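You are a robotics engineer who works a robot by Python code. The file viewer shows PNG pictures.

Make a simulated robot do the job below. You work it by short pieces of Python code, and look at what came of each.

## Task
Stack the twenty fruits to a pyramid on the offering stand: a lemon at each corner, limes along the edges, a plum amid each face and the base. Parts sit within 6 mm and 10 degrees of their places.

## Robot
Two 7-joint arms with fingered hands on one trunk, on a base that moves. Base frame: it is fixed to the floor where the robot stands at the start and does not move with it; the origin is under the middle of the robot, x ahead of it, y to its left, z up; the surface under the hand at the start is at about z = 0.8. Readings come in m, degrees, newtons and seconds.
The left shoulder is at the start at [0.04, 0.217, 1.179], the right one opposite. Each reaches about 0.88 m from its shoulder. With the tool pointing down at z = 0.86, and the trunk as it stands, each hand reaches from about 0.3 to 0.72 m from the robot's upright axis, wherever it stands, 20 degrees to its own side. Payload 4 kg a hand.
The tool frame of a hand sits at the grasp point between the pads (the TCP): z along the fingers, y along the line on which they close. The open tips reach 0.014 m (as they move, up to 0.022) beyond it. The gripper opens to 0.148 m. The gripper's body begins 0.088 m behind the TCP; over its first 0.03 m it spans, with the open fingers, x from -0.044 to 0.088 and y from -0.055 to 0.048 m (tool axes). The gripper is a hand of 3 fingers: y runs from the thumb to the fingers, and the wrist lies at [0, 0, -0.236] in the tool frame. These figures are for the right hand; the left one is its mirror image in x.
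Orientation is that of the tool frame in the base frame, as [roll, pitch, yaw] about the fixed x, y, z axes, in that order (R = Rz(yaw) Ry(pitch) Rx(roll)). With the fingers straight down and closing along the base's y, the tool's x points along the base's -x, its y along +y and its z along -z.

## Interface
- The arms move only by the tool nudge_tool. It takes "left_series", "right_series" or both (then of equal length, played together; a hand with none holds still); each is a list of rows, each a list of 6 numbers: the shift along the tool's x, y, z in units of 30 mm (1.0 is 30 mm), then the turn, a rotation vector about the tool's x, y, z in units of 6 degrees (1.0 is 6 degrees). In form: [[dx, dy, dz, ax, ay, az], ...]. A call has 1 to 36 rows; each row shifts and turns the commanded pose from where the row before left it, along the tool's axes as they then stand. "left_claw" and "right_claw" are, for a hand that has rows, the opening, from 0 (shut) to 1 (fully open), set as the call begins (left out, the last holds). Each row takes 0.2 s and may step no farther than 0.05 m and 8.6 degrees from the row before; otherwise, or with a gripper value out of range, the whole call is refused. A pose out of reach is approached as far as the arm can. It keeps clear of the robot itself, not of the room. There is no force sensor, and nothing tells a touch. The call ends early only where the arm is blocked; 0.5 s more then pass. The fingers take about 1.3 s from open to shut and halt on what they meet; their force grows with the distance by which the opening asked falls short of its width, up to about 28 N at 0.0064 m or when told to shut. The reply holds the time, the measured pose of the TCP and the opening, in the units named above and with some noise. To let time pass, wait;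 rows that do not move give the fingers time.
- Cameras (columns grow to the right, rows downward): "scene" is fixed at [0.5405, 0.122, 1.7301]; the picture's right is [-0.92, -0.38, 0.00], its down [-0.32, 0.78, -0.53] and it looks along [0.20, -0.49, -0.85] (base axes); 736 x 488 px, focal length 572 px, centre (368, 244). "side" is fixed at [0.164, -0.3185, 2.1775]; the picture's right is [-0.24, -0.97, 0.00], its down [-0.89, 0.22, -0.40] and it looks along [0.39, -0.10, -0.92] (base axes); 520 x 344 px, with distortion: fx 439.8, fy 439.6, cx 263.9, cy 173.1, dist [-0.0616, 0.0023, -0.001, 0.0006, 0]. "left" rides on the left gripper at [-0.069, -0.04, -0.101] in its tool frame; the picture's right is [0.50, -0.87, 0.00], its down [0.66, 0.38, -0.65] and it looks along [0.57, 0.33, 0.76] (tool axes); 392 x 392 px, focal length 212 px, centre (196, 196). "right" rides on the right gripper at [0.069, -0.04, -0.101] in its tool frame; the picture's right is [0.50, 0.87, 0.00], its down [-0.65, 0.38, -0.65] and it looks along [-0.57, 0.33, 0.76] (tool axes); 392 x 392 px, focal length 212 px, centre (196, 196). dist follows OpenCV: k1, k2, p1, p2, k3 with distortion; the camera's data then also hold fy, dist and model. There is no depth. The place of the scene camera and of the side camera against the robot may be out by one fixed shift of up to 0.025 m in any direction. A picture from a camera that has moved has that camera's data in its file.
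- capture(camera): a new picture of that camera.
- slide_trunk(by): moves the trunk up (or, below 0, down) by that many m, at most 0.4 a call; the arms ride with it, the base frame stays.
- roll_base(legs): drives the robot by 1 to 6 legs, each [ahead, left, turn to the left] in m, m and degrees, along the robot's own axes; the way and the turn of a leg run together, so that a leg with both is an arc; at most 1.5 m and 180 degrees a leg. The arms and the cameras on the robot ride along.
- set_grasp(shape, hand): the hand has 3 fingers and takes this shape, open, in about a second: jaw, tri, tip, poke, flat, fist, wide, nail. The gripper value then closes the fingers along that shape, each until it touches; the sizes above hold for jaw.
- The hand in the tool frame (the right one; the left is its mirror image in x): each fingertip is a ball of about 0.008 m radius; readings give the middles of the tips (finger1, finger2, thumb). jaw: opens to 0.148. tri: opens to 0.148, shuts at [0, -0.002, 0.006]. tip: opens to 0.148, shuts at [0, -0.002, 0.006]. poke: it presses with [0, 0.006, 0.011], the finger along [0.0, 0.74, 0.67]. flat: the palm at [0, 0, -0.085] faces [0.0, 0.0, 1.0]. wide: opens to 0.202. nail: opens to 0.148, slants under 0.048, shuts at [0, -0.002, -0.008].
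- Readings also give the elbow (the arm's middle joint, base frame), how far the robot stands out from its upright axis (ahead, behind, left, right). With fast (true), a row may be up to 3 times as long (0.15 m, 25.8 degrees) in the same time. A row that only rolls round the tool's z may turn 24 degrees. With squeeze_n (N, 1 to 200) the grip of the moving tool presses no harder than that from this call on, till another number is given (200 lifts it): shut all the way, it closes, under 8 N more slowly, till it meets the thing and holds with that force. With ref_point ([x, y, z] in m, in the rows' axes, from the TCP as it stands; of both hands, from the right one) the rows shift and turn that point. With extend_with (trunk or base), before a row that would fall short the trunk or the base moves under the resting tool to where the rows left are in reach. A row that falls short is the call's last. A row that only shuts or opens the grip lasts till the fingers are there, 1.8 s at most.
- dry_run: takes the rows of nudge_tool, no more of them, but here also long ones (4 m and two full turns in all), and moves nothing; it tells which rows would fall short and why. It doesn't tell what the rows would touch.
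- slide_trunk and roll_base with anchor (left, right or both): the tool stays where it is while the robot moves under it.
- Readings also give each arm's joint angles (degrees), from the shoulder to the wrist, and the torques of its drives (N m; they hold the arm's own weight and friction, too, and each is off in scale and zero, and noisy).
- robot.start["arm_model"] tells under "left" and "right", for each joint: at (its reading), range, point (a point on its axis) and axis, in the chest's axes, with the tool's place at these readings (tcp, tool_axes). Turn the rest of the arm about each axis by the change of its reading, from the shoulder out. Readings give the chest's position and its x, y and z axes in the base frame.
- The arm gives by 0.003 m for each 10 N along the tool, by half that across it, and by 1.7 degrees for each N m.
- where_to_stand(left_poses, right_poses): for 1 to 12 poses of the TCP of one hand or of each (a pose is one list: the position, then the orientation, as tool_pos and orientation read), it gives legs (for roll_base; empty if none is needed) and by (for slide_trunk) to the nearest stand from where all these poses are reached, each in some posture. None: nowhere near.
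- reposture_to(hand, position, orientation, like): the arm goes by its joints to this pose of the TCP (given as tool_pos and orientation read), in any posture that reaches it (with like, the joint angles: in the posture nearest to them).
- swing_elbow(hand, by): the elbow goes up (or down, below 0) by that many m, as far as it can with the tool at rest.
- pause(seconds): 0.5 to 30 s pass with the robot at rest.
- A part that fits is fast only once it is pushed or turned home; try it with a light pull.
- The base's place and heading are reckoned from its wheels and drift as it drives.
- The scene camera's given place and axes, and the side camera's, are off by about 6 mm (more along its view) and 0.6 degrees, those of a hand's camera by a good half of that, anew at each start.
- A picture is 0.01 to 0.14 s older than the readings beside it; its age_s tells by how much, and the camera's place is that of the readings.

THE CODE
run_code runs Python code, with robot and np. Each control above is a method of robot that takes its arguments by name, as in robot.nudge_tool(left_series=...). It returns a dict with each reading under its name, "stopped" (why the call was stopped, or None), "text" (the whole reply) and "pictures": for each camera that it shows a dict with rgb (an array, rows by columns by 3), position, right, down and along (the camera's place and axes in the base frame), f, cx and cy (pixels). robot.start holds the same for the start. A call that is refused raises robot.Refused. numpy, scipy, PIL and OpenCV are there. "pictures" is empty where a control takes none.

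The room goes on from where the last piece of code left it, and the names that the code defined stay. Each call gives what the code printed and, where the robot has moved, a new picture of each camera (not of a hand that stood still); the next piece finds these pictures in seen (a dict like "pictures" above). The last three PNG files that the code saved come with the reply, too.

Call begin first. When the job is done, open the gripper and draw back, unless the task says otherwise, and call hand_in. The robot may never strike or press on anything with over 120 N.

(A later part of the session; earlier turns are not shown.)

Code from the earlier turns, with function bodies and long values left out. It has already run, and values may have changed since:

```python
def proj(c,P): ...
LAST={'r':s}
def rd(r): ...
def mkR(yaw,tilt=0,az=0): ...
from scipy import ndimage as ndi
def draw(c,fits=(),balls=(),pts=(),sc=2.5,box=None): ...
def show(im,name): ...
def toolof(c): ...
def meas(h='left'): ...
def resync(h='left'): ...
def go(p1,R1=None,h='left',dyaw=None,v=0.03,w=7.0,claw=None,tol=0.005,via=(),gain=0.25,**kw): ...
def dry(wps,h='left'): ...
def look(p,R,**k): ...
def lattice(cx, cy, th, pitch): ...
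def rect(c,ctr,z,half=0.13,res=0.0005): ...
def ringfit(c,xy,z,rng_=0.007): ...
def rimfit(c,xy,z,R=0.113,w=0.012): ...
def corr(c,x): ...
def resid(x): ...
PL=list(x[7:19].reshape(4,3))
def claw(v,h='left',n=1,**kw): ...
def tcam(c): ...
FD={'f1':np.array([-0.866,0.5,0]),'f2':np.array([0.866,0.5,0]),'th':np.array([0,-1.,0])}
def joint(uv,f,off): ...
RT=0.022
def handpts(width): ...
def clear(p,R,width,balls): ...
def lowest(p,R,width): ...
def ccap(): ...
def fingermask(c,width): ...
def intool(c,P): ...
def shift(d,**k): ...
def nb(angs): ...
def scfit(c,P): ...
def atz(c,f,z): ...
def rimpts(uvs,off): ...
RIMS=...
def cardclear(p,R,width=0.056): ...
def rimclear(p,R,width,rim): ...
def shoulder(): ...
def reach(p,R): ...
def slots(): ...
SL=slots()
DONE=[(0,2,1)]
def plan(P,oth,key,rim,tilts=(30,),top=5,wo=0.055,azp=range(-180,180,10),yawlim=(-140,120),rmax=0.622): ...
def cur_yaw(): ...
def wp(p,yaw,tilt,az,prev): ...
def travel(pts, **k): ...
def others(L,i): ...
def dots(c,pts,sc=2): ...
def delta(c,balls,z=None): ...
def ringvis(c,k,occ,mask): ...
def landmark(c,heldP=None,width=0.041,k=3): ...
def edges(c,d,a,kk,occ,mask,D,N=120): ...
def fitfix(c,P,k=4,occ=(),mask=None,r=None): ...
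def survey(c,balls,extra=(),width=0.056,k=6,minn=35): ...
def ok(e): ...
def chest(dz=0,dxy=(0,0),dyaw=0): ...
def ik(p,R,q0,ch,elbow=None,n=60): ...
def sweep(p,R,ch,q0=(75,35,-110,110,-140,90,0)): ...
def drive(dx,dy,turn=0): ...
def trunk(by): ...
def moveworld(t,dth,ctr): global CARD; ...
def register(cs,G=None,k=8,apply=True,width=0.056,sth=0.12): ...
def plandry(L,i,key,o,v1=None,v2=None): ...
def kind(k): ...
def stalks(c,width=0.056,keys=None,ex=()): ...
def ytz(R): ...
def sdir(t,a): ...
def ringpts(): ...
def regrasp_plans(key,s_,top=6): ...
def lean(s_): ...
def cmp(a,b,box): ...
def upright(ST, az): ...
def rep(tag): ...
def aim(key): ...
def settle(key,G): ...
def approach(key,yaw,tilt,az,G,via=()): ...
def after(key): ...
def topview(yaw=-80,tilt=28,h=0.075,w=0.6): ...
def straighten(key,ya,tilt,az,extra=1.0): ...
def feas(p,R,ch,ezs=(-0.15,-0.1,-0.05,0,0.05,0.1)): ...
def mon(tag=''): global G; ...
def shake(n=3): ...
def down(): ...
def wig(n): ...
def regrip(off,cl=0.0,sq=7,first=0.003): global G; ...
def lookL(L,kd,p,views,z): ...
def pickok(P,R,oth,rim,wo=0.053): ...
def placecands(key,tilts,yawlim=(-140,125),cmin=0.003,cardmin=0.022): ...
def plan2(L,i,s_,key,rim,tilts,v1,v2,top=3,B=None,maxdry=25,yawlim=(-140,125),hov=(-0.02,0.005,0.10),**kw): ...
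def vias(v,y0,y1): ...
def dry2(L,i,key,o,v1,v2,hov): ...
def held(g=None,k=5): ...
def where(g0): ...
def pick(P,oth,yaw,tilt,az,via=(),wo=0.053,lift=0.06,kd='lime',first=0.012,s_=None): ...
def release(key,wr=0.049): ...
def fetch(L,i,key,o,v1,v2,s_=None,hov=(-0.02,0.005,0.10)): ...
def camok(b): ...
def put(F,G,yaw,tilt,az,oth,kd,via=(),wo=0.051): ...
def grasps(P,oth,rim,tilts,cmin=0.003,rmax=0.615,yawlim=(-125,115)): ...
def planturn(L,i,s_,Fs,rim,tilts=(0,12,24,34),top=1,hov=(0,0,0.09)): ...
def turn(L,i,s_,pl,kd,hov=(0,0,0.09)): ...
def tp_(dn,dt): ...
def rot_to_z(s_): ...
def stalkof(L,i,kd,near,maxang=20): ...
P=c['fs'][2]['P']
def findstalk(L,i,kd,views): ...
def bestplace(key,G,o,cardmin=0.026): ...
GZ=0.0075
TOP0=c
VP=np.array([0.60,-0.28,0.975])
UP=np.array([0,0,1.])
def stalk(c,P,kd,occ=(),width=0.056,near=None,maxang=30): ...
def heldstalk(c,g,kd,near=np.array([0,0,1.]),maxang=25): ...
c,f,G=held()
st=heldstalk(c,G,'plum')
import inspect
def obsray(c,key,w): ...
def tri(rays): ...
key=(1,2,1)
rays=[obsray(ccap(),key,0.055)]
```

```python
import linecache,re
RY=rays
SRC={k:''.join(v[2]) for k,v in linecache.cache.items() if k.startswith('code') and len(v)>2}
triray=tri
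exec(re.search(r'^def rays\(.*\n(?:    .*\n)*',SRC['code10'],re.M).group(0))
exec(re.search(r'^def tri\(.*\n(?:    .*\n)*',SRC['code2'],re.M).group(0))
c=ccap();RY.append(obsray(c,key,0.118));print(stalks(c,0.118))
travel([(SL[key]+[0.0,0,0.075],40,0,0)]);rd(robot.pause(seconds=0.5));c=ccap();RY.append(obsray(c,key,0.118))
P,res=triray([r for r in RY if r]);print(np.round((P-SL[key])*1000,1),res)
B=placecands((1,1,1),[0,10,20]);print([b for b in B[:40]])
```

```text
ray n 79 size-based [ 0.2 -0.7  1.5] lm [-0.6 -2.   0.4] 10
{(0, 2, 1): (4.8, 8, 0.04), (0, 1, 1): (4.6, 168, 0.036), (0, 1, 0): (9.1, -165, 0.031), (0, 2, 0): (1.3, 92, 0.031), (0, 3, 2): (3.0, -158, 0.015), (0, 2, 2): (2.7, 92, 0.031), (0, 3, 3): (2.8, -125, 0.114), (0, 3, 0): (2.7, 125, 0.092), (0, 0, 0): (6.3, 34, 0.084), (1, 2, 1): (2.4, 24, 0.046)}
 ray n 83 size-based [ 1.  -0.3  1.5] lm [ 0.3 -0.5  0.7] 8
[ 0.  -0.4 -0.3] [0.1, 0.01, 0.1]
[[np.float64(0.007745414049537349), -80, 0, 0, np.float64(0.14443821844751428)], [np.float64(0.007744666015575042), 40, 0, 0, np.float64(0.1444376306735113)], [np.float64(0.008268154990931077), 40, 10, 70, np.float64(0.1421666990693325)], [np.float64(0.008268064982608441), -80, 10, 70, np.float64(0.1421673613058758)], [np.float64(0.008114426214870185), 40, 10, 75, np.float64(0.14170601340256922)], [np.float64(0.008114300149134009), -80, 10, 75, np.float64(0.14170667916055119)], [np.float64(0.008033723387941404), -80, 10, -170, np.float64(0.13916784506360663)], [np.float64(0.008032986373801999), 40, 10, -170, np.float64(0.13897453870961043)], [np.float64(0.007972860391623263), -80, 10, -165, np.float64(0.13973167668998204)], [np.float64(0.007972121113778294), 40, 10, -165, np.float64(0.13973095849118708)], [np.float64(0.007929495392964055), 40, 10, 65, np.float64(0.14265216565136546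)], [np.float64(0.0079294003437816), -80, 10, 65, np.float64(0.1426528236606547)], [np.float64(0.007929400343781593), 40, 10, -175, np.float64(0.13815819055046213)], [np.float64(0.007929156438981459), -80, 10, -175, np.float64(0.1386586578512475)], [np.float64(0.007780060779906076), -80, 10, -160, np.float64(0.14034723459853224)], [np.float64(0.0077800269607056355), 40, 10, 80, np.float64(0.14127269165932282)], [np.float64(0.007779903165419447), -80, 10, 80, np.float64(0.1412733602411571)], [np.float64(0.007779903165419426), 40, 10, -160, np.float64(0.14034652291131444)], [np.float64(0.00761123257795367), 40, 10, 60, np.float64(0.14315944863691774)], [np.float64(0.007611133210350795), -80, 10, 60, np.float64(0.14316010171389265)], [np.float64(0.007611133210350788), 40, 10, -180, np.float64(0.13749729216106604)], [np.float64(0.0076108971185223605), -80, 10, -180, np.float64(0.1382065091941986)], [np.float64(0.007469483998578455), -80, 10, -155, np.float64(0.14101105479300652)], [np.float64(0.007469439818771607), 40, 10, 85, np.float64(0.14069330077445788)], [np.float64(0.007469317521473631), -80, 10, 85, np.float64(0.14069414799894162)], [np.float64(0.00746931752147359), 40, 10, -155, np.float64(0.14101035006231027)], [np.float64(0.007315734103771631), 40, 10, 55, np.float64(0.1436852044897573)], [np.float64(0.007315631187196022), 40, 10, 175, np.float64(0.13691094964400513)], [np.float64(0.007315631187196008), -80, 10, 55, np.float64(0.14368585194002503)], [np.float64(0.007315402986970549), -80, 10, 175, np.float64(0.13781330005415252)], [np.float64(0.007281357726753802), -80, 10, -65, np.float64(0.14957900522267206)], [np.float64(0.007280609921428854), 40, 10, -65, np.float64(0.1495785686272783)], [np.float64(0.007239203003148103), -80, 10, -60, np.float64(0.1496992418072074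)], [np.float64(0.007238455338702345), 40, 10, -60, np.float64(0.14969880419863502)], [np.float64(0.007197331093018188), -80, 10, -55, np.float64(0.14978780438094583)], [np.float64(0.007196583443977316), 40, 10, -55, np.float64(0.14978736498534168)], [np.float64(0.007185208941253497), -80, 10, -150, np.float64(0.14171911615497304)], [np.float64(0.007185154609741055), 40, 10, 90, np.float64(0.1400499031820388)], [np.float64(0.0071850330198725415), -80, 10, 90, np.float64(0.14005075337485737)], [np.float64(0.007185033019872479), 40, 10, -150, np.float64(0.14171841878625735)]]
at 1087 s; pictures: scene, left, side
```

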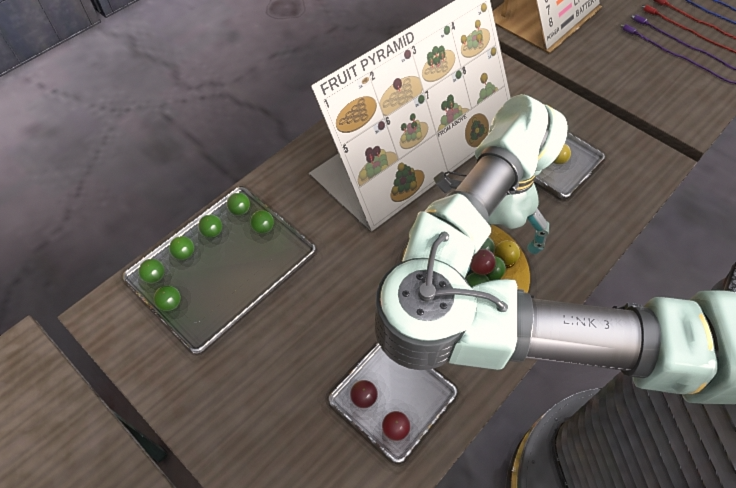

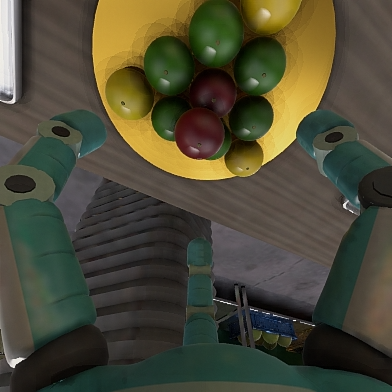

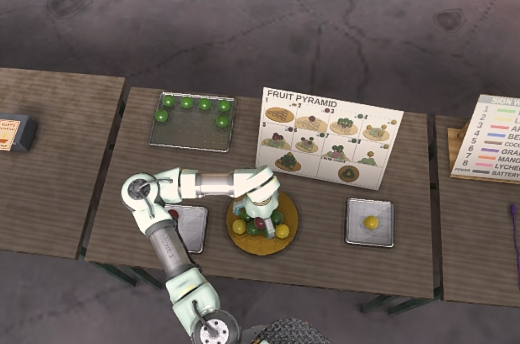

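```python
for k in SL: SL[k]=SL[k]-[0,0,0.0003*k[0]]
for k in ('code96','code97'): print(k,SRC.get(k,'')[-1500:],'\n-----')
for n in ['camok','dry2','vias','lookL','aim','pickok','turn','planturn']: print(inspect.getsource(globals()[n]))
```

```text
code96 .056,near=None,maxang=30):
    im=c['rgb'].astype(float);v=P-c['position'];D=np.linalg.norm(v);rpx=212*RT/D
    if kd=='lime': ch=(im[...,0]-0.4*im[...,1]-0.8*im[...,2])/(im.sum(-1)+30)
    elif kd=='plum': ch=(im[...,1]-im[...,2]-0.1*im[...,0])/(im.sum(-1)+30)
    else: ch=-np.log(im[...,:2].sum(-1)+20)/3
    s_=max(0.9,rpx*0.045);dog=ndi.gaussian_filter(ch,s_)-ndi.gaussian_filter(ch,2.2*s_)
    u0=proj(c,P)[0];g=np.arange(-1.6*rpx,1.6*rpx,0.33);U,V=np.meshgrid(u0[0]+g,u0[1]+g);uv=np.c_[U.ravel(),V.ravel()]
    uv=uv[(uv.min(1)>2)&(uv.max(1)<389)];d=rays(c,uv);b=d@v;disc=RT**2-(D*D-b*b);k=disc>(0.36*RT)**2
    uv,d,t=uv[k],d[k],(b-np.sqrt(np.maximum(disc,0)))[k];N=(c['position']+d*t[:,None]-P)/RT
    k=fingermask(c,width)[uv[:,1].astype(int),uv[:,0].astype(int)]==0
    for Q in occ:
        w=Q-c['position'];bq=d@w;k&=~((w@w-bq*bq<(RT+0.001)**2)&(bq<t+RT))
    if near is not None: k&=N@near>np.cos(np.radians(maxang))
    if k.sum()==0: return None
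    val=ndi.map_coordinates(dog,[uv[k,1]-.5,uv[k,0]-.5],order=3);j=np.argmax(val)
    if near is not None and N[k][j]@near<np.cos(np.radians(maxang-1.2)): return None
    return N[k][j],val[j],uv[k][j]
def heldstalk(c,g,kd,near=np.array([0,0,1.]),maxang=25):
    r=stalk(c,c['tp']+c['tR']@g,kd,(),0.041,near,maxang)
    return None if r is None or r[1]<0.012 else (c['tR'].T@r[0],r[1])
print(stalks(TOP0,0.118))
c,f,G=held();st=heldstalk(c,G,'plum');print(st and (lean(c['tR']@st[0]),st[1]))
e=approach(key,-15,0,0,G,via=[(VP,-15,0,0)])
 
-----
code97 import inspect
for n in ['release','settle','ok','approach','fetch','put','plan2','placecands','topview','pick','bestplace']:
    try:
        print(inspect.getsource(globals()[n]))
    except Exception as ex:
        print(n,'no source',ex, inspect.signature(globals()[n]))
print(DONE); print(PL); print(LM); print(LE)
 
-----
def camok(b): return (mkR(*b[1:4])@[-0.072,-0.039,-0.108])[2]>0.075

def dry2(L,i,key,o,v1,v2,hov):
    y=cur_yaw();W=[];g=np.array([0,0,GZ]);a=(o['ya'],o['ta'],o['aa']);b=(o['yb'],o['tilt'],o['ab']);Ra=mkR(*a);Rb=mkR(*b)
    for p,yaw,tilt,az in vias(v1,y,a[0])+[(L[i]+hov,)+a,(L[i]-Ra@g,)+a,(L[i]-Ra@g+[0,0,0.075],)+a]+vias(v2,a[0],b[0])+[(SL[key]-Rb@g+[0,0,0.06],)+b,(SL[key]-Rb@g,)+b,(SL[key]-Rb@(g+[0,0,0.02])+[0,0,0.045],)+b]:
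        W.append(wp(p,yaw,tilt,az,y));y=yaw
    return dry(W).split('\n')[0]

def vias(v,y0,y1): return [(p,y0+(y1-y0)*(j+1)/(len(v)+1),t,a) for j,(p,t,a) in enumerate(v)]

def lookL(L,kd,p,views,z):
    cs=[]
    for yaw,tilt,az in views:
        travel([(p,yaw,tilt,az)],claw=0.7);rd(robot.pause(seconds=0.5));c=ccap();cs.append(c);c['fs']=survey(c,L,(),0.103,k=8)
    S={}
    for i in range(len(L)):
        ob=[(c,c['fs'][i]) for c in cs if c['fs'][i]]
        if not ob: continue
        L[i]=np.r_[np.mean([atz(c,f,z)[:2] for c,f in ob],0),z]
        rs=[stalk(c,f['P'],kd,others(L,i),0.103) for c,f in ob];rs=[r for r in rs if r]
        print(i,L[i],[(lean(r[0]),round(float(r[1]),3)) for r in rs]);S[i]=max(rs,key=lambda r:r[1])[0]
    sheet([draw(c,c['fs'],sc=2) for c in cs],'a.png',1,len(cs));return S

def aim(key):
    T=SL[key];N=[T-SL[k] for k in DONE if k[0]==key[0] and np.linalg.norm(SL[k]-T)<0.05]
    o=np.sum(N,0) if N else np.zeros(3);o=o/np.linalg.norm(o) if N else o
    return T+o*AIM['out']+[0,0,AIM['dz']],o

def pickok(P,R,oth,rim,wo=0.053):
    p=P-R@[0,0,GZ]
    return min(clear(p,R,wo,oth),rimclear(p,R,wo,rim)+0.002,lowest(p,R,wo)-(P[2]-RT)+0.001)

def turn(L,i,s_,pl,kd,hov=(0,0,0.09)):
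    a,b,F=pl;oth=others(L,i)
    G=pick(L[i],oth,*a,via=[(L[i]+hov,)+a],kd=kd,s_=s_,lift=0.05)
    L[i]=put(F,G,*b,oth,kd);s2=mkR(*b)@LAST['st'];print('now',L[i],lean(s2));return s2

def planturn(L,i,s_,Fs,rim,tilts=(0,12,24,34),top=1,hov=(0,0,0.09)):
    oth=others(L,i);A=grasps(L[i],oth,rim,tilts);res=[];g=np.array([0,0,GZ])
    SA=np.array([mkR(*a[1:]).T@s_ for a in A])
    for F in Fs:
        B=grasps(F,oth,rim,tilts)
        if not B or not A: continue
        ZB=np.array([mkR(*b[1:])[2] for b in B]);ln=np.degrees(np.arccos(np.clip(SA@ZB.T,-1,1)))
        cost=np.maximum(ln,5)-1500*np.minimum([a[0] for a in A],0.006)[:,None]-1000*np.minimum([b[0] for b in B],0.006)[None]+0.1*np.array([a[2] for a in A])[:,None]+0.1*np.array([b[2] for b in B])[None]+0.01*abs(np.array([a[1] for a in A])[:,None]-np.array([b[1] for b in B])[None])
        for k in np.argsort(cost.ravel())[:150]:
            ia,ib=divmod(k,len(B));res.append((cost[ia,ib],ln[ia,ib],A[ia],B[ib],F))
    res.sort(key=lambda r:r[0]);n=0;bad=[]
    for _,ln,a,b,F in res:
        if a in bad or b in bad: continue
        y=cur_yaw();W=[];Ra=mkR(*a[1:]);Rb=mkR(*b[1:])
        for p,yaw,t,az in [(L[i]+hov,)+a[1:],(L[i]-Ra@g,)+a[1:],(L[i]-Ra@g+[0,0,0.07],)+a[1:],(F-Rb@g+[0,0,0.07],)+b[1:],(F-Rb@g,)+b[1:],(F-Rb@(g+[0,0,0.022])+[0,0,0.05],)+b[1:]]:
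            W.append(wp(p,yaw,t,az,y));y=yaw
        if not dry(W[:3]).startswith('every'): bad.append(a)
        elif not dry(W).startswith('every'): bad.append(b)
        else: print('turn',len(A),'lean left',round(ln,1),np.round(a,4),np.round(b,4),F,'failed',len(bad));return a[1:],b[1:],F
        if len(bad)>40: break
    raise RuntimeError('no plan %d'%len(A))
at 1087 s; pictures: none, as the robot has not moved
```

```python
key=(1,1,1);VP=np.array([.60,-.28,.98])
B=[b for b in placecands(key,[0,10]) if camok(b)]
for i in (0,2): 
    O=plan2(PL,i,UP,key,RIMS['plum'],None,[(VP,0,0)],[(VP,0,0)],top=4,B=B)
# which plum can be taken at tilt 39?
for i in (0,2):
    A=grasps(PL[i],[],RIMS['plum'],(39,));print(i,len(A),[np.round(a,4).tolist() for a in A[:5]])
```

```text
60 place 180 combos 0 failed 
   {'ya': 40.0, 'ta': 0.0, 'aa': 180.0, 'ca': 6.0, 'yb': 40, 'tilt': 0, 'ab': 0, 'cb': 7.7, 'card': 0.144}
   {'ya': 50.0, 'ta': 0.0, 'aa': 180.0, 'ca': 6.0, 'yb': 40, 'tilt': 0, 'ab': 0, 'cb': 7.7, 'card': 0.144}
   {'ya': 60.0, 'ta': 0.0, 'aa': 180.0, 'ca': 6.0, 'yb': 40, 'tilt': 0, 'ab': 0, 'cb': 7.7, 'card': 0.144}
   {'ya': -60.0, 'ta': 0.0, 'aa': 180.0, 'ca': 6.0, 'yb': -80, 'tilt': 0, 'ab': 0, 'cb': 7.7, 'card': 0.144}
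60 place 180 combos 0 failed 
   {'ya': 40.0, 'ta': 0.0, 'aa': 180.0, 'ca': 6.0, 'yb': 40, 'tilt': 0, 'ab': 0, 'cb': 7.7, 'card': 0.144}
   {'ya': -10.0, 'ta': 0.0, 'aa': 180.0, 'ca': 6.0, 'yb': -80, 'tilt': 0, 'ab': 0, 'cb': 7.7, 'card': 0.144}
   {'ya': -20.0, 'ta': 0.0, 'aa': 180.0, 'ca': 6.0, 'yb': -80, 'tilt': 0, 'ab': 0, 'cb': 7.7, 'card': 0.144}
   {'ya': 100.0, 'ta': 0.0, 'aa': 180.0, 'ca': 6.0, 'yb': 40, 'tilt': 0, 'ab': 0, 'cb': 7.7, 'card': 0.144}
0 3 [[0.0034, -45.0, 39.0, -15.0], [0.0034, 75.0, 39.0, -15.0], [0.0045, 15.0, 39.0, 45.0]]
2 2 [[0.0045, 75.0, 39.0, 105.0], [0.0045, 105.0, 39.0, 135.0]]
at 1087 s; pictures: scene, side
```

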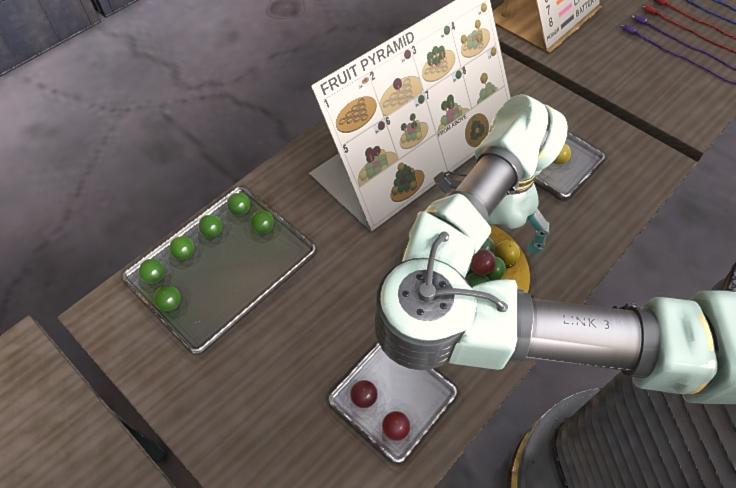

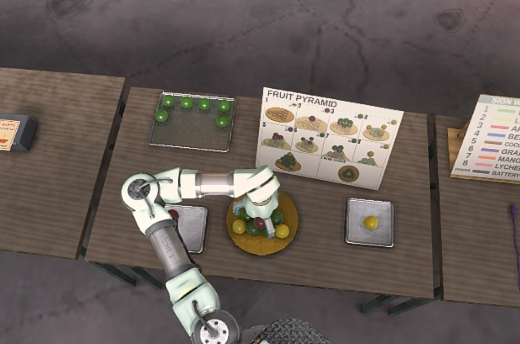

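```python
_bp=bestplace
def bestplace(key,G,o,cardmin=0.026):
    try: return _bp(key,G,o,cardmin)
    except RuntimeError:
        R=mkR(o['yb'],o['tilt'],o['ab']);print('fallback orientation');return o['yb'],o['tilt'],o['ab'],lean(R@LAST['st'])
G,e=fetch(PL,2,key,O[0],[(VP,0,0)],[(VP,0,0)],UP,hov=(0,0,0.10))
print(ok(e))
```

```text
hover [-1.6  0.7  0. ] 79
before close [0.2 0.6 0.3] 3
held [-0.4  0.5  7.3] 0.0406 [134.6 134.6] stalk (5.8, 19)
place with 37.0 4.0 6.0 lean 1.9
clearance 7.0 card 0.146
high [-1.   0.4  7.4] [133.4 135.4] lm [ 0.4 -0.2  0.4] 5
near [ 1.2 -0.1  1.5] lm [-0.5 -0.1 -0. ] 5
 at [0.7 0.1 0.8] lm [0.5 0.2 0.5] 6 g [-1.3  0.5  7. ] stalk (1.4, 59)
 at [0.3 0.  0.4] lm [0.5 0.3 0.6] 7 g [-1.1  0.4  7.3] stalk (1.0, 100)
True
at 1110 s; pictures: scene, left, side, a.png, b.png
```

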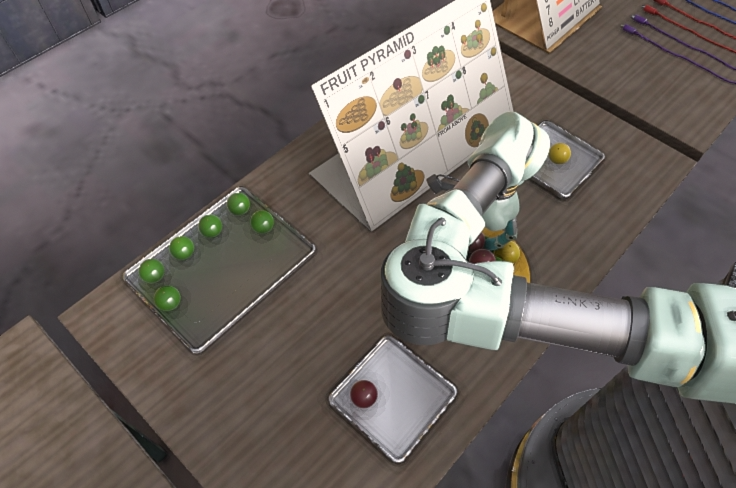

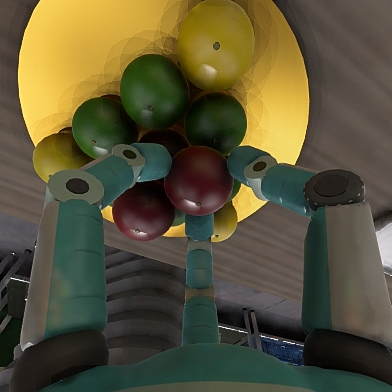

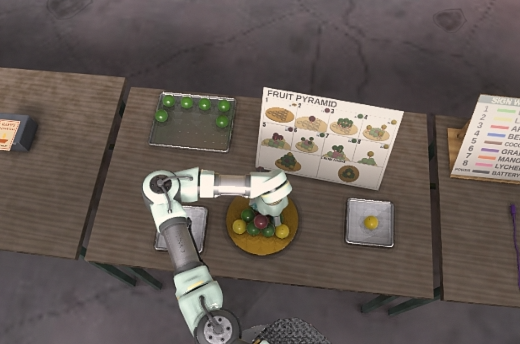

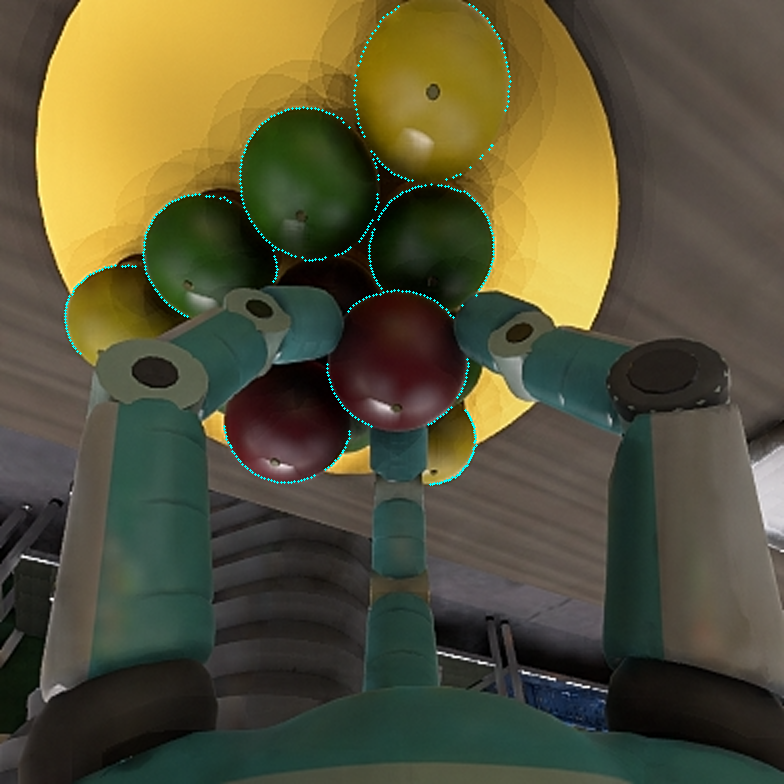

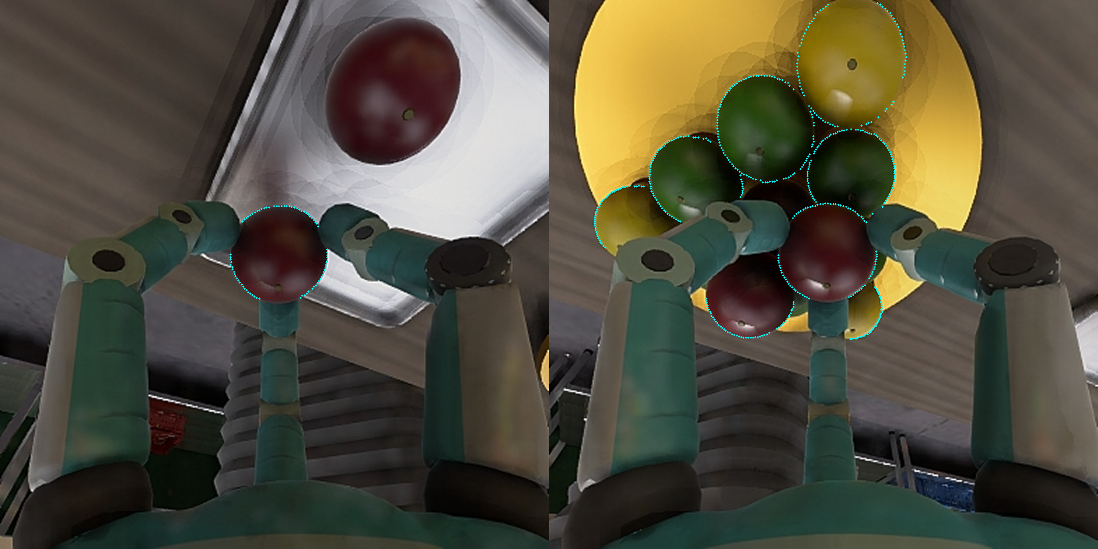

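```python
release(key)
key=(1,1,0)
B=placecands(key,[30,35,39]);print(len(B));
for b in B[:25]: print(np.round(b,4).tolist(),camok(b))
```

```text
released 0.0498 [0.3 0.2 0. ] [1.2 0.3 1.3]
after {(0, 2, 1): [-0.2, 0.4], (0, 1, 1): [0.1, -0.2], (0, 1, 0): [-0.1, 0.1], (0, 2, 0): [0.1, -0.1], (0, 2, 2): [0.1, 0.2], (0, 3, 3): [0.5, 0.2], (0, 3, 0): [-0.2, -0.6], (0, 0, 0): [-0.3, 0.2], (1, 2, 1): [0.4, -0.2], (1, 1, 1): [0.1, 0.1]}
0
at 1115 s; pictures: scene, left, side, a.png
```

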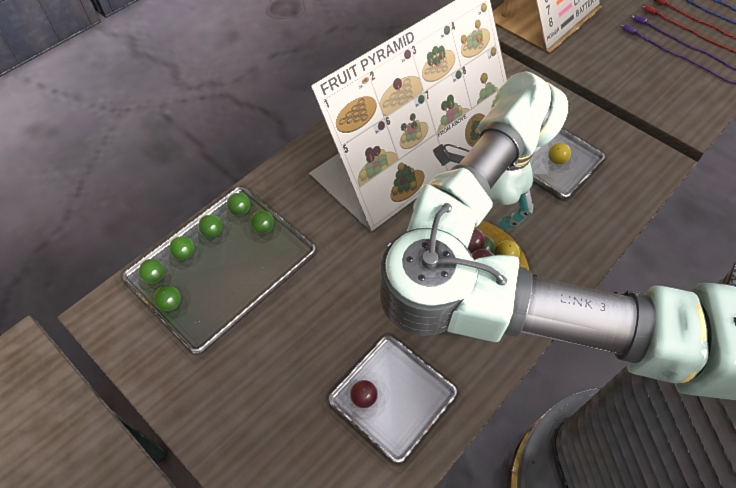

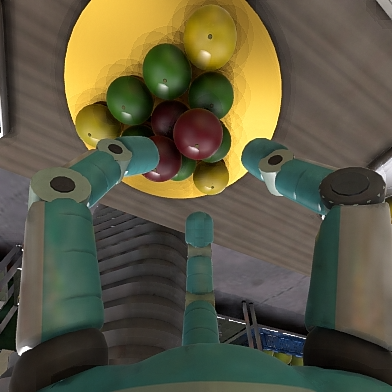

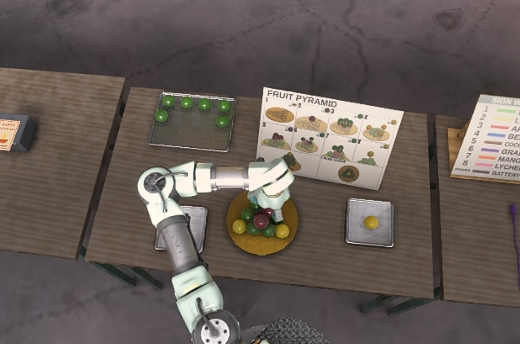

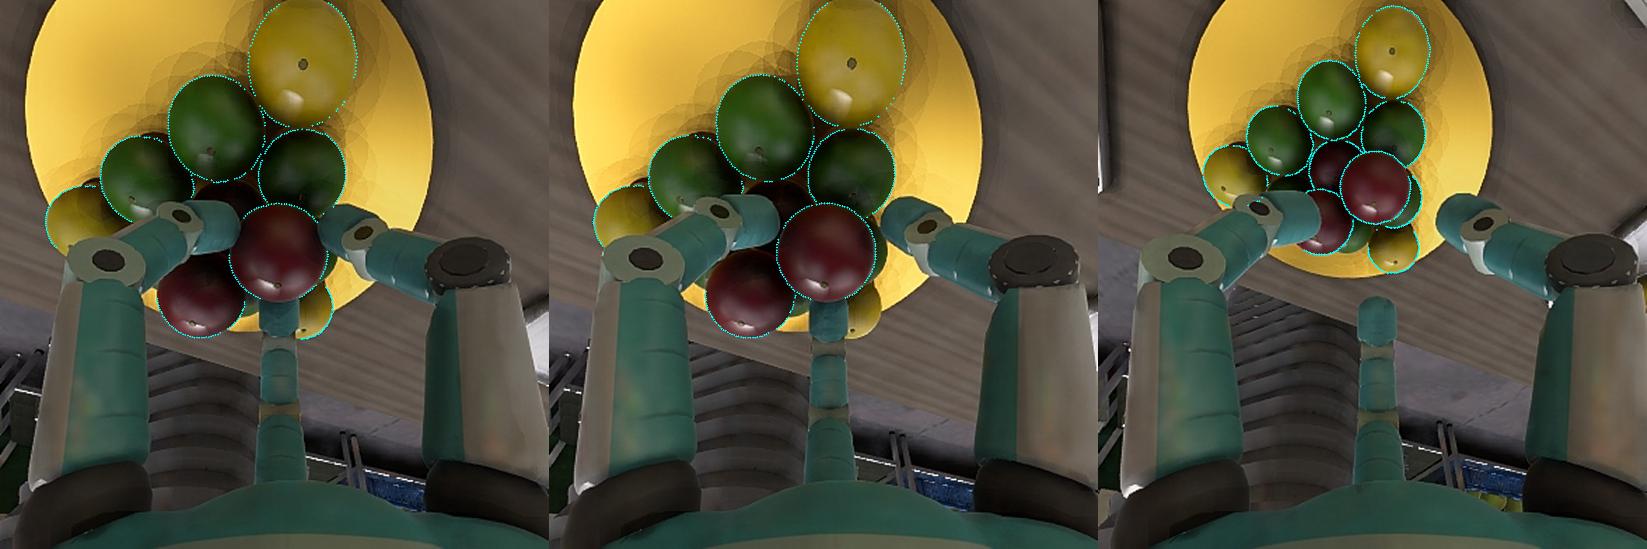

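```python
def cmap(key,done,tilts,gz=GZ+0.0003,w=(0.042,0.049),azstep=10,ystep=10,top=4):
    T=SL[key];nbs=[SL[k] for k in done if np.linalg.norm(SL[k]-T)<0.12];g=np.array([0,0,gz]);out={}
    for tilt in tilts:
        res=[]
        for az in (range(-180,180,azstep) if tilt else [0]):
            for yaw in range(-180,180,ystep):
                R=mkR(yaw,tilt,az);p=T-R@g;res.append((min(clear(p,R,w_,nbs) for w_ in w),yaw,az))
        res.sort(reverse=True);out[tilt]=res
        print(key,tilt,[(round(float(r[0])*1000,1),r[1],r[2],round(float(reach(T-mkR(r[1],tilt,r[2])@g,mkR(r[1],tilt,r[2]))),2)) for r in res[:top]])
    return out
M=cmap((1,1,0),DONE,[0,15,25,30,35,39,45],top=6)
```

```text
(1, 1, 0) 0 [(-8.8, 10, 0, 0.4), (-8.8, 70, 0, 0.4), (-8.8, -50, 0, 0.4), (-8.8, -110, 0, 0.4), (-8.8, -170, 0, 0.4), (-8.8, 130, 0, 0.4)]
(1, 1, 0) 15 [(-5.5, 70, -140, 0.43), (-5.5, -50, -140, 0.43), (-5.5, -170, -140, 0.43), (-5.6, -170, -130, 0.42), (-5.6, -50, -130, 0.42), (-5.6, 70, -130, 0.42)]
(1, 1, 0) 25 [(-1.9, 70, -140, 0.46), (-1.9, -50, -140, 0.46), (-1.9, -170, -140, 0.46), (-2.5, -170, -130, 0.44), (-2.5, -50, -130, 0.44), (-2.5, 70, -130, 0.44)]
(1, 1, 0) 30 [(-0.8, -170, -140, 0.47), (-0.8, 70, -140, 0.47), (-0.8, -50, -140, 0.47), (-2.5, -120, -110, 0.42), (-2.5, 0, -110, 0.42), (-2.5, 120, -110, 0.42)]
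(1, 1, 0) 35 [(-0.9, 20, -160, 0.52), (-0.9, -100, -160, 0.52), (-0.9, 140, -160, 0.52), (-1.1, 0, -120, 0.44), (-1.1, -120, -120, 0.44), (-1.1, 120, -120, 0.44)]
(1, 1, 0) 39 [(0.5, -130, -100, 0.4), (0.5, -10, -100, 0.4), (0.5, 110, -100, 0.4), (0.4, 30, -180, 0.55), (0.4, -90, -180, 0.55), (0.4, 150, -180, 0.55)]
(1, 1, 0) 45 [(0.7, -130, -100, 0.41), (0.7, 110, -100, 0.41), (0.7, -10, -100, 0.41), (0.5, 30, -180, 0.57), (0.5, 150, -180, 0.57), (0.5, -90, -180, 0.57)]
at 1115 s; pictures: none, as the robot has not moved
```

```python
from scipy.optimize import minimize
key=(1,1,0);T=SL[key];K=[k for k in DONE if np.linalg.norm(SL[k]-T)<0.12]
def cl_each(y,t,az,gz,h,w,off=np.zeros(3)):
    R=mkR(y,t,az);p=T+[0,0,h]+off-R@[0,0,gz];return {k:round(float(clear(p,R,w,[SL[k]]))*1000,1) for k in K}
def best(gz,h,x0,ws=(0.042,0.048)):
    nbs=[SL[k] for k in K]
    def f(x):
        R=mkR(*x);p=T+[0,0,h]-R@[0,0,gz];return -min(clear(p,R,w,nbs) for w in ws)*1000+max(0,x[1]-45)
    r=minimize(f,x0,method='Nelder-Mead',options=dict(initial_simplex=np.array(x0)+np.r_[np.zeros((1,3)),5*np.eye(3)],xatol=0.2,fatol=0.01))
    return round(-r.fun,1),np.round(r.x).tolist()
for gz in (0.0075,0.009,0.0105):
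    for h in (0,0.002,0.004):
        print(gz,h,best(gz,h,[-50,30,-140]),best(gz,h,[-10,40,-100]),best(gz,h,[0,36,-120]))
print(cl_each(-50,30,-140,0.0075,0,0.044));print(cl_each(-10,42,-100,0.0075,0,0.044))
print(FD)
```

```text
0.0075 0 (np.float64(-0.6), [-50.0, 28.0, -140.0]) (np.float64(1.9), [-11.0, 42.0, -98.0]) (np.float64(1.9), [-10.0, 42.0, -98.0])
0.0075 0.002 (np.float64(1.0), [-50.0, 30.0, -140.0]) (np.float64(2.9), [-13.0, 42.0, -101.0]) (np.float64(2.9), [-13.0, 42.0, -101.0])
0.0075 0.004 (np.float64(2.7), [-50.0, 30.0, -140.0]) (np.float64(4.1), [-16.0, 41.0, -104.0]) (np.float64(4.0), [-16.0, 41.0, -104.0])
0.009 0 (np.float64(0.6), [-50.0, 29.0, -140.0]) (np.float64(2.9), [-11.0, 42.0, -100.0]) (np.float64(2.8), [-11.0, 41.0, -100.0])
0.009 0.002 (np.float64(2.3), [-50.0, 30.0, -140.0]) (np.float64(4.0), [-14.0, 41.0, -103.0]) (np.float64(3.5), [-17.0, 40.0, -106.0])
0.009 0.004 (np.float64(3.9), [-50.0, 31.0, -140.0]) (np.float64(5.2), [-17.0, 41.0, -106.0]) (np.float64(4.9), [-18.0, 40.0, -108.0])
0.0105 0 (np.float64(1.9), [-50.0, 29.0, -140.0]) (np.float64(3.9), [-12.0, 41.0, -102.0]) (np.float64(3.9), [-12.0, 41.0, -102.0])
0.0105 0.002 (np.float64(3.6), [-50.0, 30.0, -140.0]) (np.float64(5.1), [-14.0, 40.0, -105.0]) (np.float64(5.1), [-14.0, 40.0, -105.0])
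0.0105 0.004 (np.float64(5.2), [-49.0, 31.0, -139.0]) (np.float64(6.3), [-17.0, 40.0, -107.0]) (np.float64(6.4), [-17.0, 40.0, -107.0])
{(0, 2, 1): 21.7, (0, 1, 1): 22.3, (0, 1, 0): -0.9, (0, 3, 1): 22.0, (0, 2, 0): -0.9, (0, 3, 2): 38.4, (0, 2, 2): 38.3, (0, 3, 3): 62.8, (0, 3, 0): 18.4, (0, 0, 0): 18.6, (1, 2, 1): 0.2, (1, 1, 1): -0.0}
{(0, 2, 1): 12.4, (0, 1, 1): 35.1, (0, 1, 0): 1.2, (0, 3, 1): 4.7, (0, 2, 0): 2.8, (0, 3, 2): 32.3, (0, 2, 2): 44.8, (0, 3, 3): 72.5, (0, 3, 0): 11.2, (0, 0, 0): 31.7, (1, 2, 1): 1.7, (1, 1, 1): 1.9}
{'f1': array([-0.866,  0.5  ,  0.   ]), 'f2': array([0.866, 0.5  , 0.   ]), 'th': array([ 0., -1.,  0.])}
at 1115 s; pictures: none, as the robot has not moved
```

```python
GZ=0.0085
exec(inspect.getsource(approach).replace('if cl<0.0025','if cl<CMIN'));CMIN=0.0018
B=[]
for y,az in [(-11,-100),(109,-100),(-131,-100),(31,180),(-89,180),(151,180)]:
    R=mkR(y,42,az);p=T-R@[0,0,GZ];b=[clear(p,R,0.045,[SL[k] for k in K]),y,42,az,cardclear(p,R)]
    print(np.round(b,4),camok(b),round(reach(p,R),3),dry([wp(VP,y/2,0,0,cur_yaw()),wp(p+[0,0,0.06],y,42,az,y/2),wp(p,y,42,az,y)])[:150].replace('\n',' '));B.append(b)
O=plan2(PL,0,UP,key,RIMS['plum'],None,[(VP,0,0)],[(VP,10,-100)],top=4,B=B,yawlim=(-135,150))
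```

```text
[   0.0023  -11.       42.     -100.        0.1489] True 0.407 every row is in reach left fingertips at the last pose, as now bent (base frame): [[0.633, -0.396, 0.873], [0.571, -0.385, 0.872], [0.594, -0.43, 0.90
[   0.0023  109.       42.     -100.        0.1489] False 0.407 every row is in reach left fingertips at the last pose, as now bent (base frame): [[0.571, -0.384, 0.872], [0.594, -0.43, 0.909], [0.632, -0.396, 0.87
[   0.0023 -131.       42.     -100.        0.1489] True 0.407 left hand would fall short: row 7, 8 (row 7: joint 7 at its end (1 is at the shoulder); short by 0.003 m and 3.0 degrees; another posture of the arm r
[  0.0021  31.      42.     180.       0.0708] False 0.563 every row is in reach left fingertips at the last pose, as now bent (base frame): [[0.614, -0.373, 0.873], [0.574, -0.406, 0.909], [0.614, -0.436, 0.8
[  0.0021 -89.      42.     180.       0.0779] True 0.563 every row is in reach left fingertips at the last pose, as now bent (base frame): [[0.614, -0.437, 0.872], [0.613, -0.374, 0.873], [0.573, -0.406, 0.9
[  0.0021 151.      42.     180.       0.0779] True 0.563 every row is in reach left fingertips at the last pose, as now bent (base frame): [[0.573, -0.406, 0.909], [0.614, -0.436, 0.873], [0.613, -0.374, 0.8
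6 place 18 combos 10 failed left hand would fall short: row 5, 6, 7, 17 (row 5: joint 4, 5 at its end (1 is at the shoulder); short by 0.013 m and 5.0 degrees; another posture of
   {'ya': -99.0, 'ta': 40.5, 'aa': 50.0, 'ca': 4.5, 'yb': 31, 'tilt': 42, 'ab': 180, 'cb': 2.1, 'card': 0.071}
   {'ya': -101.0, 'ta': 40.5, 'aa': 50.0, 'ca': 4.5, 'yb': 109, 'tilt': 42, 'ab': -100, 'cb': 2.3, 'card': 0.149}
at 1115 s; pictures: scene, side
```

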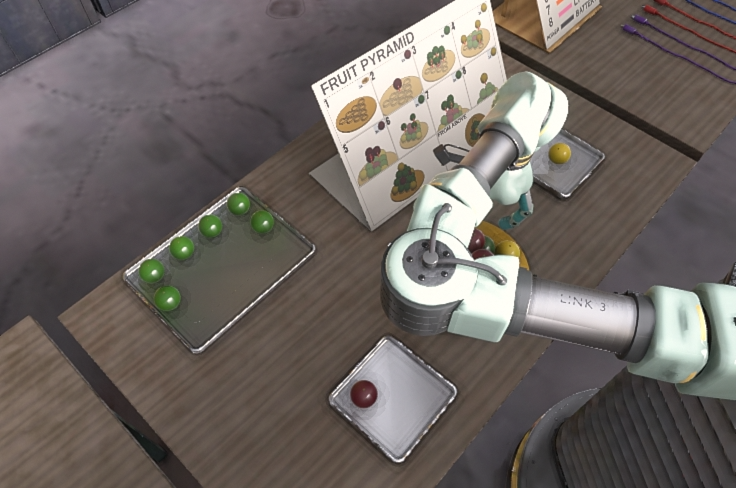

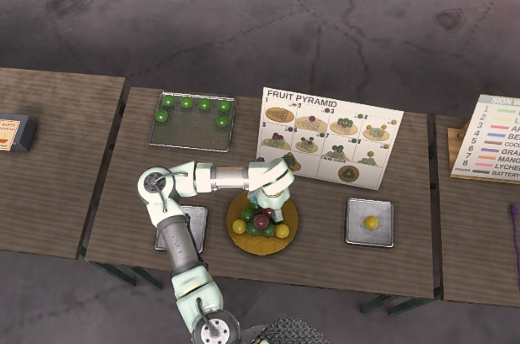

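```python
rim=RIMS['plum'];F=np.r_[(rim[:,:2]).mean(0),0.8263];print(F)
Bc=[b for b in B if camok(b)]
O=plan2([F],0,UP,key,rim,None,[(VP,0,0)],[(VP,10,-100)],top=4,B=Bc,yawlim=(-135,150))
GZ=0.0075
A=grasps(PL[0],[],rim,(0,));print([np.round(a,4).tolist() for a in A])
```

```text
[ 0.6148 -0.1608  0.8263]
4 place 12 combos 3 failed left hand would fall short: row 6, 7, 8, 9 (row 6: joint 7 at its end (1 is at the shoulder); short by 0.023 m and 14.0 degrees; another posture of th
   {'ya': -1.0, 'ta': 40.5, 'aa': -90.0, 'ca': 4.5, 'yb': -11, 'tilt': 42, 'ab': -100, 'cb': 2.3, 'card': 0.149}
   {'ya': 9.0, 'ta': 40.5, 'aa': -80.0, 'ca': 4.5, 'yb': -11, 'tilt': 42, 'ab': -100, 'cb': 2.3, 'card': 0.149}
   {'ya': -11.0, 'ta': 40.5, 'aa': -100.0, 'ca': 4.5, 'yb': -11, 'tilt': 42, 'ab': -100, 'cb': 2.3, 'card': 0.149}
[[0.0099, -125.0, 0.0, 0.0], [0.0128, -115.0, 0.0, 0.0], [0.0105, -105.0, 0.0, 0.0], [0.009, -95.0, 0.0, 0.0], [0.0083, -85.0, 0.0, 0.0], [0.0073, -75.0, 0.0, 0.0], [0.0065, -65.0, 0.0, 0.0], [0.0062, -55.0, 0.0, 0.0], [0.0061, -45.0, 0.0, 0.0], [0.0063, -35.0, 0.0, 0.0], [0.0067, -25.0, 0.0, 0.0], [0.0079, -15.0, 0.0, 0.0], [0.0099, -5.0, 0.0, 0.0], [0.0128, 5.0, 0.0, 0.0], [0.0105, 15.0, 0.0, 0.0], [0.009, 25.0, 0.0, 0.0], [0.0083, 35.0, 0.0, 0.0], [0.0073, 45.0, 0.0, 0.0], [0.0065, 55.0, 0.0, 0.0], [0.0062, 65.0, 0.0, 0.0], [0.0061, 75.0, 0.0, 0.0], [0.0063, 85.0, 0.0, 0.0], [0.0067, 95.0, 0.0, 0.0], [0.0079, 105.0, 0.0, 0.0], [0.0099, 115.0, 0.0, 0.0]]
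at 1115 s; pictures: scene, side
```

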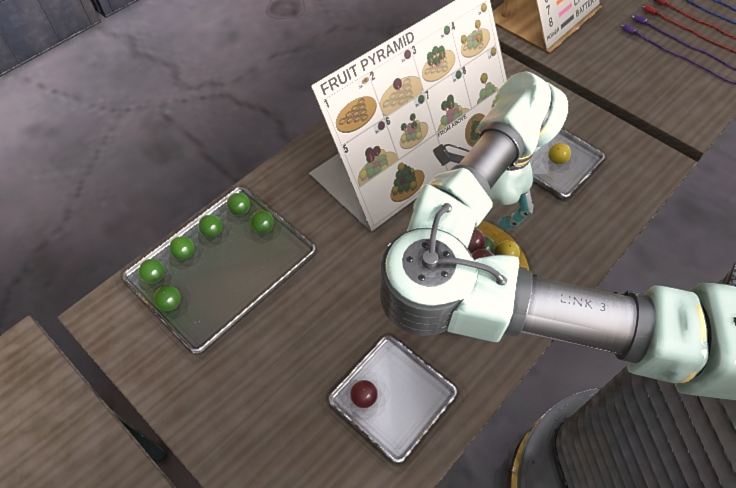

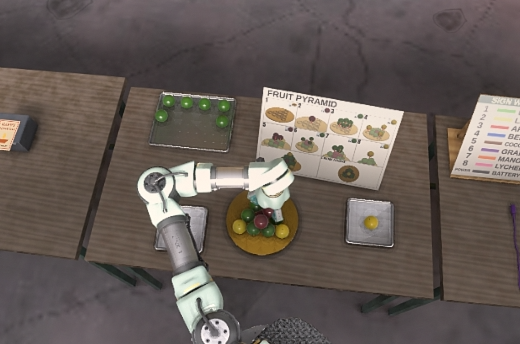

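```python
travel([(VP,20,0,0)],claw=0.38)
PL[0]=PL[0]+[-0.0015,0.0006,0]
s_=turn(PL,0,UP,((5,0,0),(5,0,0),F),'plum')
c=ccap();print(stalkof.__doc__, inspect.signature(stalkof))
```

```text
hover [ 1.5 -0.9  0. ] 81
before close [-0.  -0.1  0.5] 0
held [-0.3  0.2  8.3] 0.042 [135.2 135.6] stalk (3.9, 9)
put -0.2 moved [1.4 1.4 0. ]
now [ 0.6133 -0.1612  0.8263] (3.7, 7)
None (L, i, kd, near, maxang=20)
at 1139 s; pictures: scene, left, side, a.png
```

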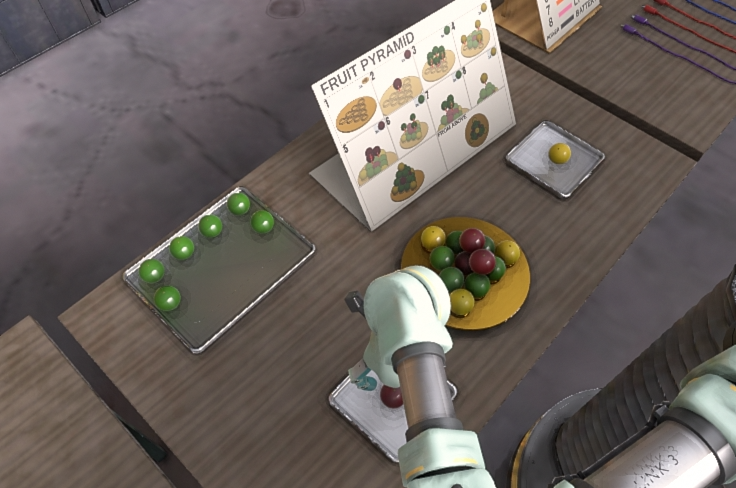

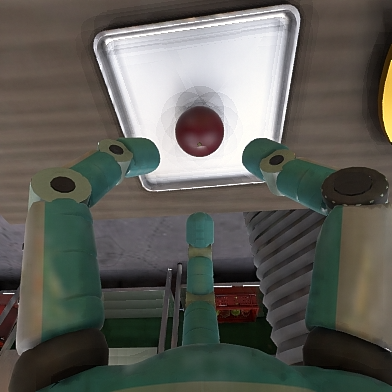

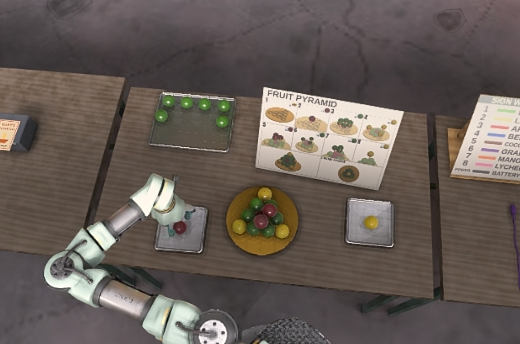

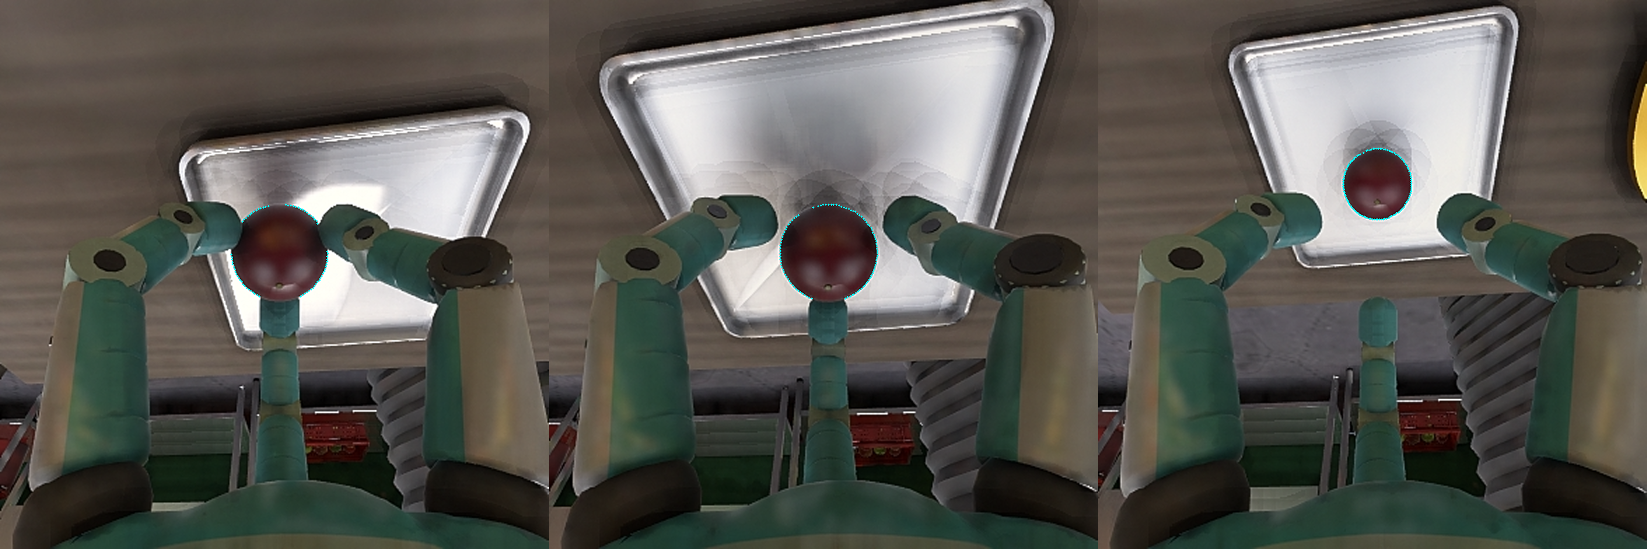

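```python
S=lookL([PL[0]],'plum',PL[0]+[0,0,0.07],[(0,25,-60),(-10,35,-100)],0.8263)
s_=S[0];GZ=0.0085
O=plan2(PL,0,s_,key,rim,None,[],[(VP,30,-100)],top=4,B=Bc,yawlim=(-135,150),hov=(0,0,0.08))
```

```text
0 [ 0.6136 -0.1611  0.8263] [((1.0, 104), 0.047), ((1.7, 114), 0.042)]
4 place 12 combos 2 failed left hand would fall short: row 4, 5, 6, 7, 8, 9 (row 4: joint 7 at its end (1 is at the shoulder); short by 0.001 m and 7.0 degrees; another posture 
   {'ya': 149.2, 'ta': 39.8, 'aa': 59.2, 'ca': 5.1, 'yb': -11, 'tilt': 42, 'ab': -100, 'cb': 2.3, 'card': 0.149}
   {'ya': 59.3, 'ta': 41.2, 'aa': -30.8, 'ca': 4.7, 'yb': -11, 'tilt': 42, 'ab': -100, 'cb': 2.3, 'card': 0.149}
   {'ya': 49.2, 'ta': 41.3, 'aa': -40.6, 'ca': 4.6, 'yb': -11, 'tilt': 42, 'ab': -100, 'cb': 2.3, 'card': 0.149}
   {'ya': 110.8, 'ta': 39.7, 'aa': 140.7, 'ca': 5.1, 'yb': 151, 'tilt': 42, 'ab': 180, 'cb': 2.1, 'card': 0.078}
at 1143 s; pictures: scene, left, side, a.png
```

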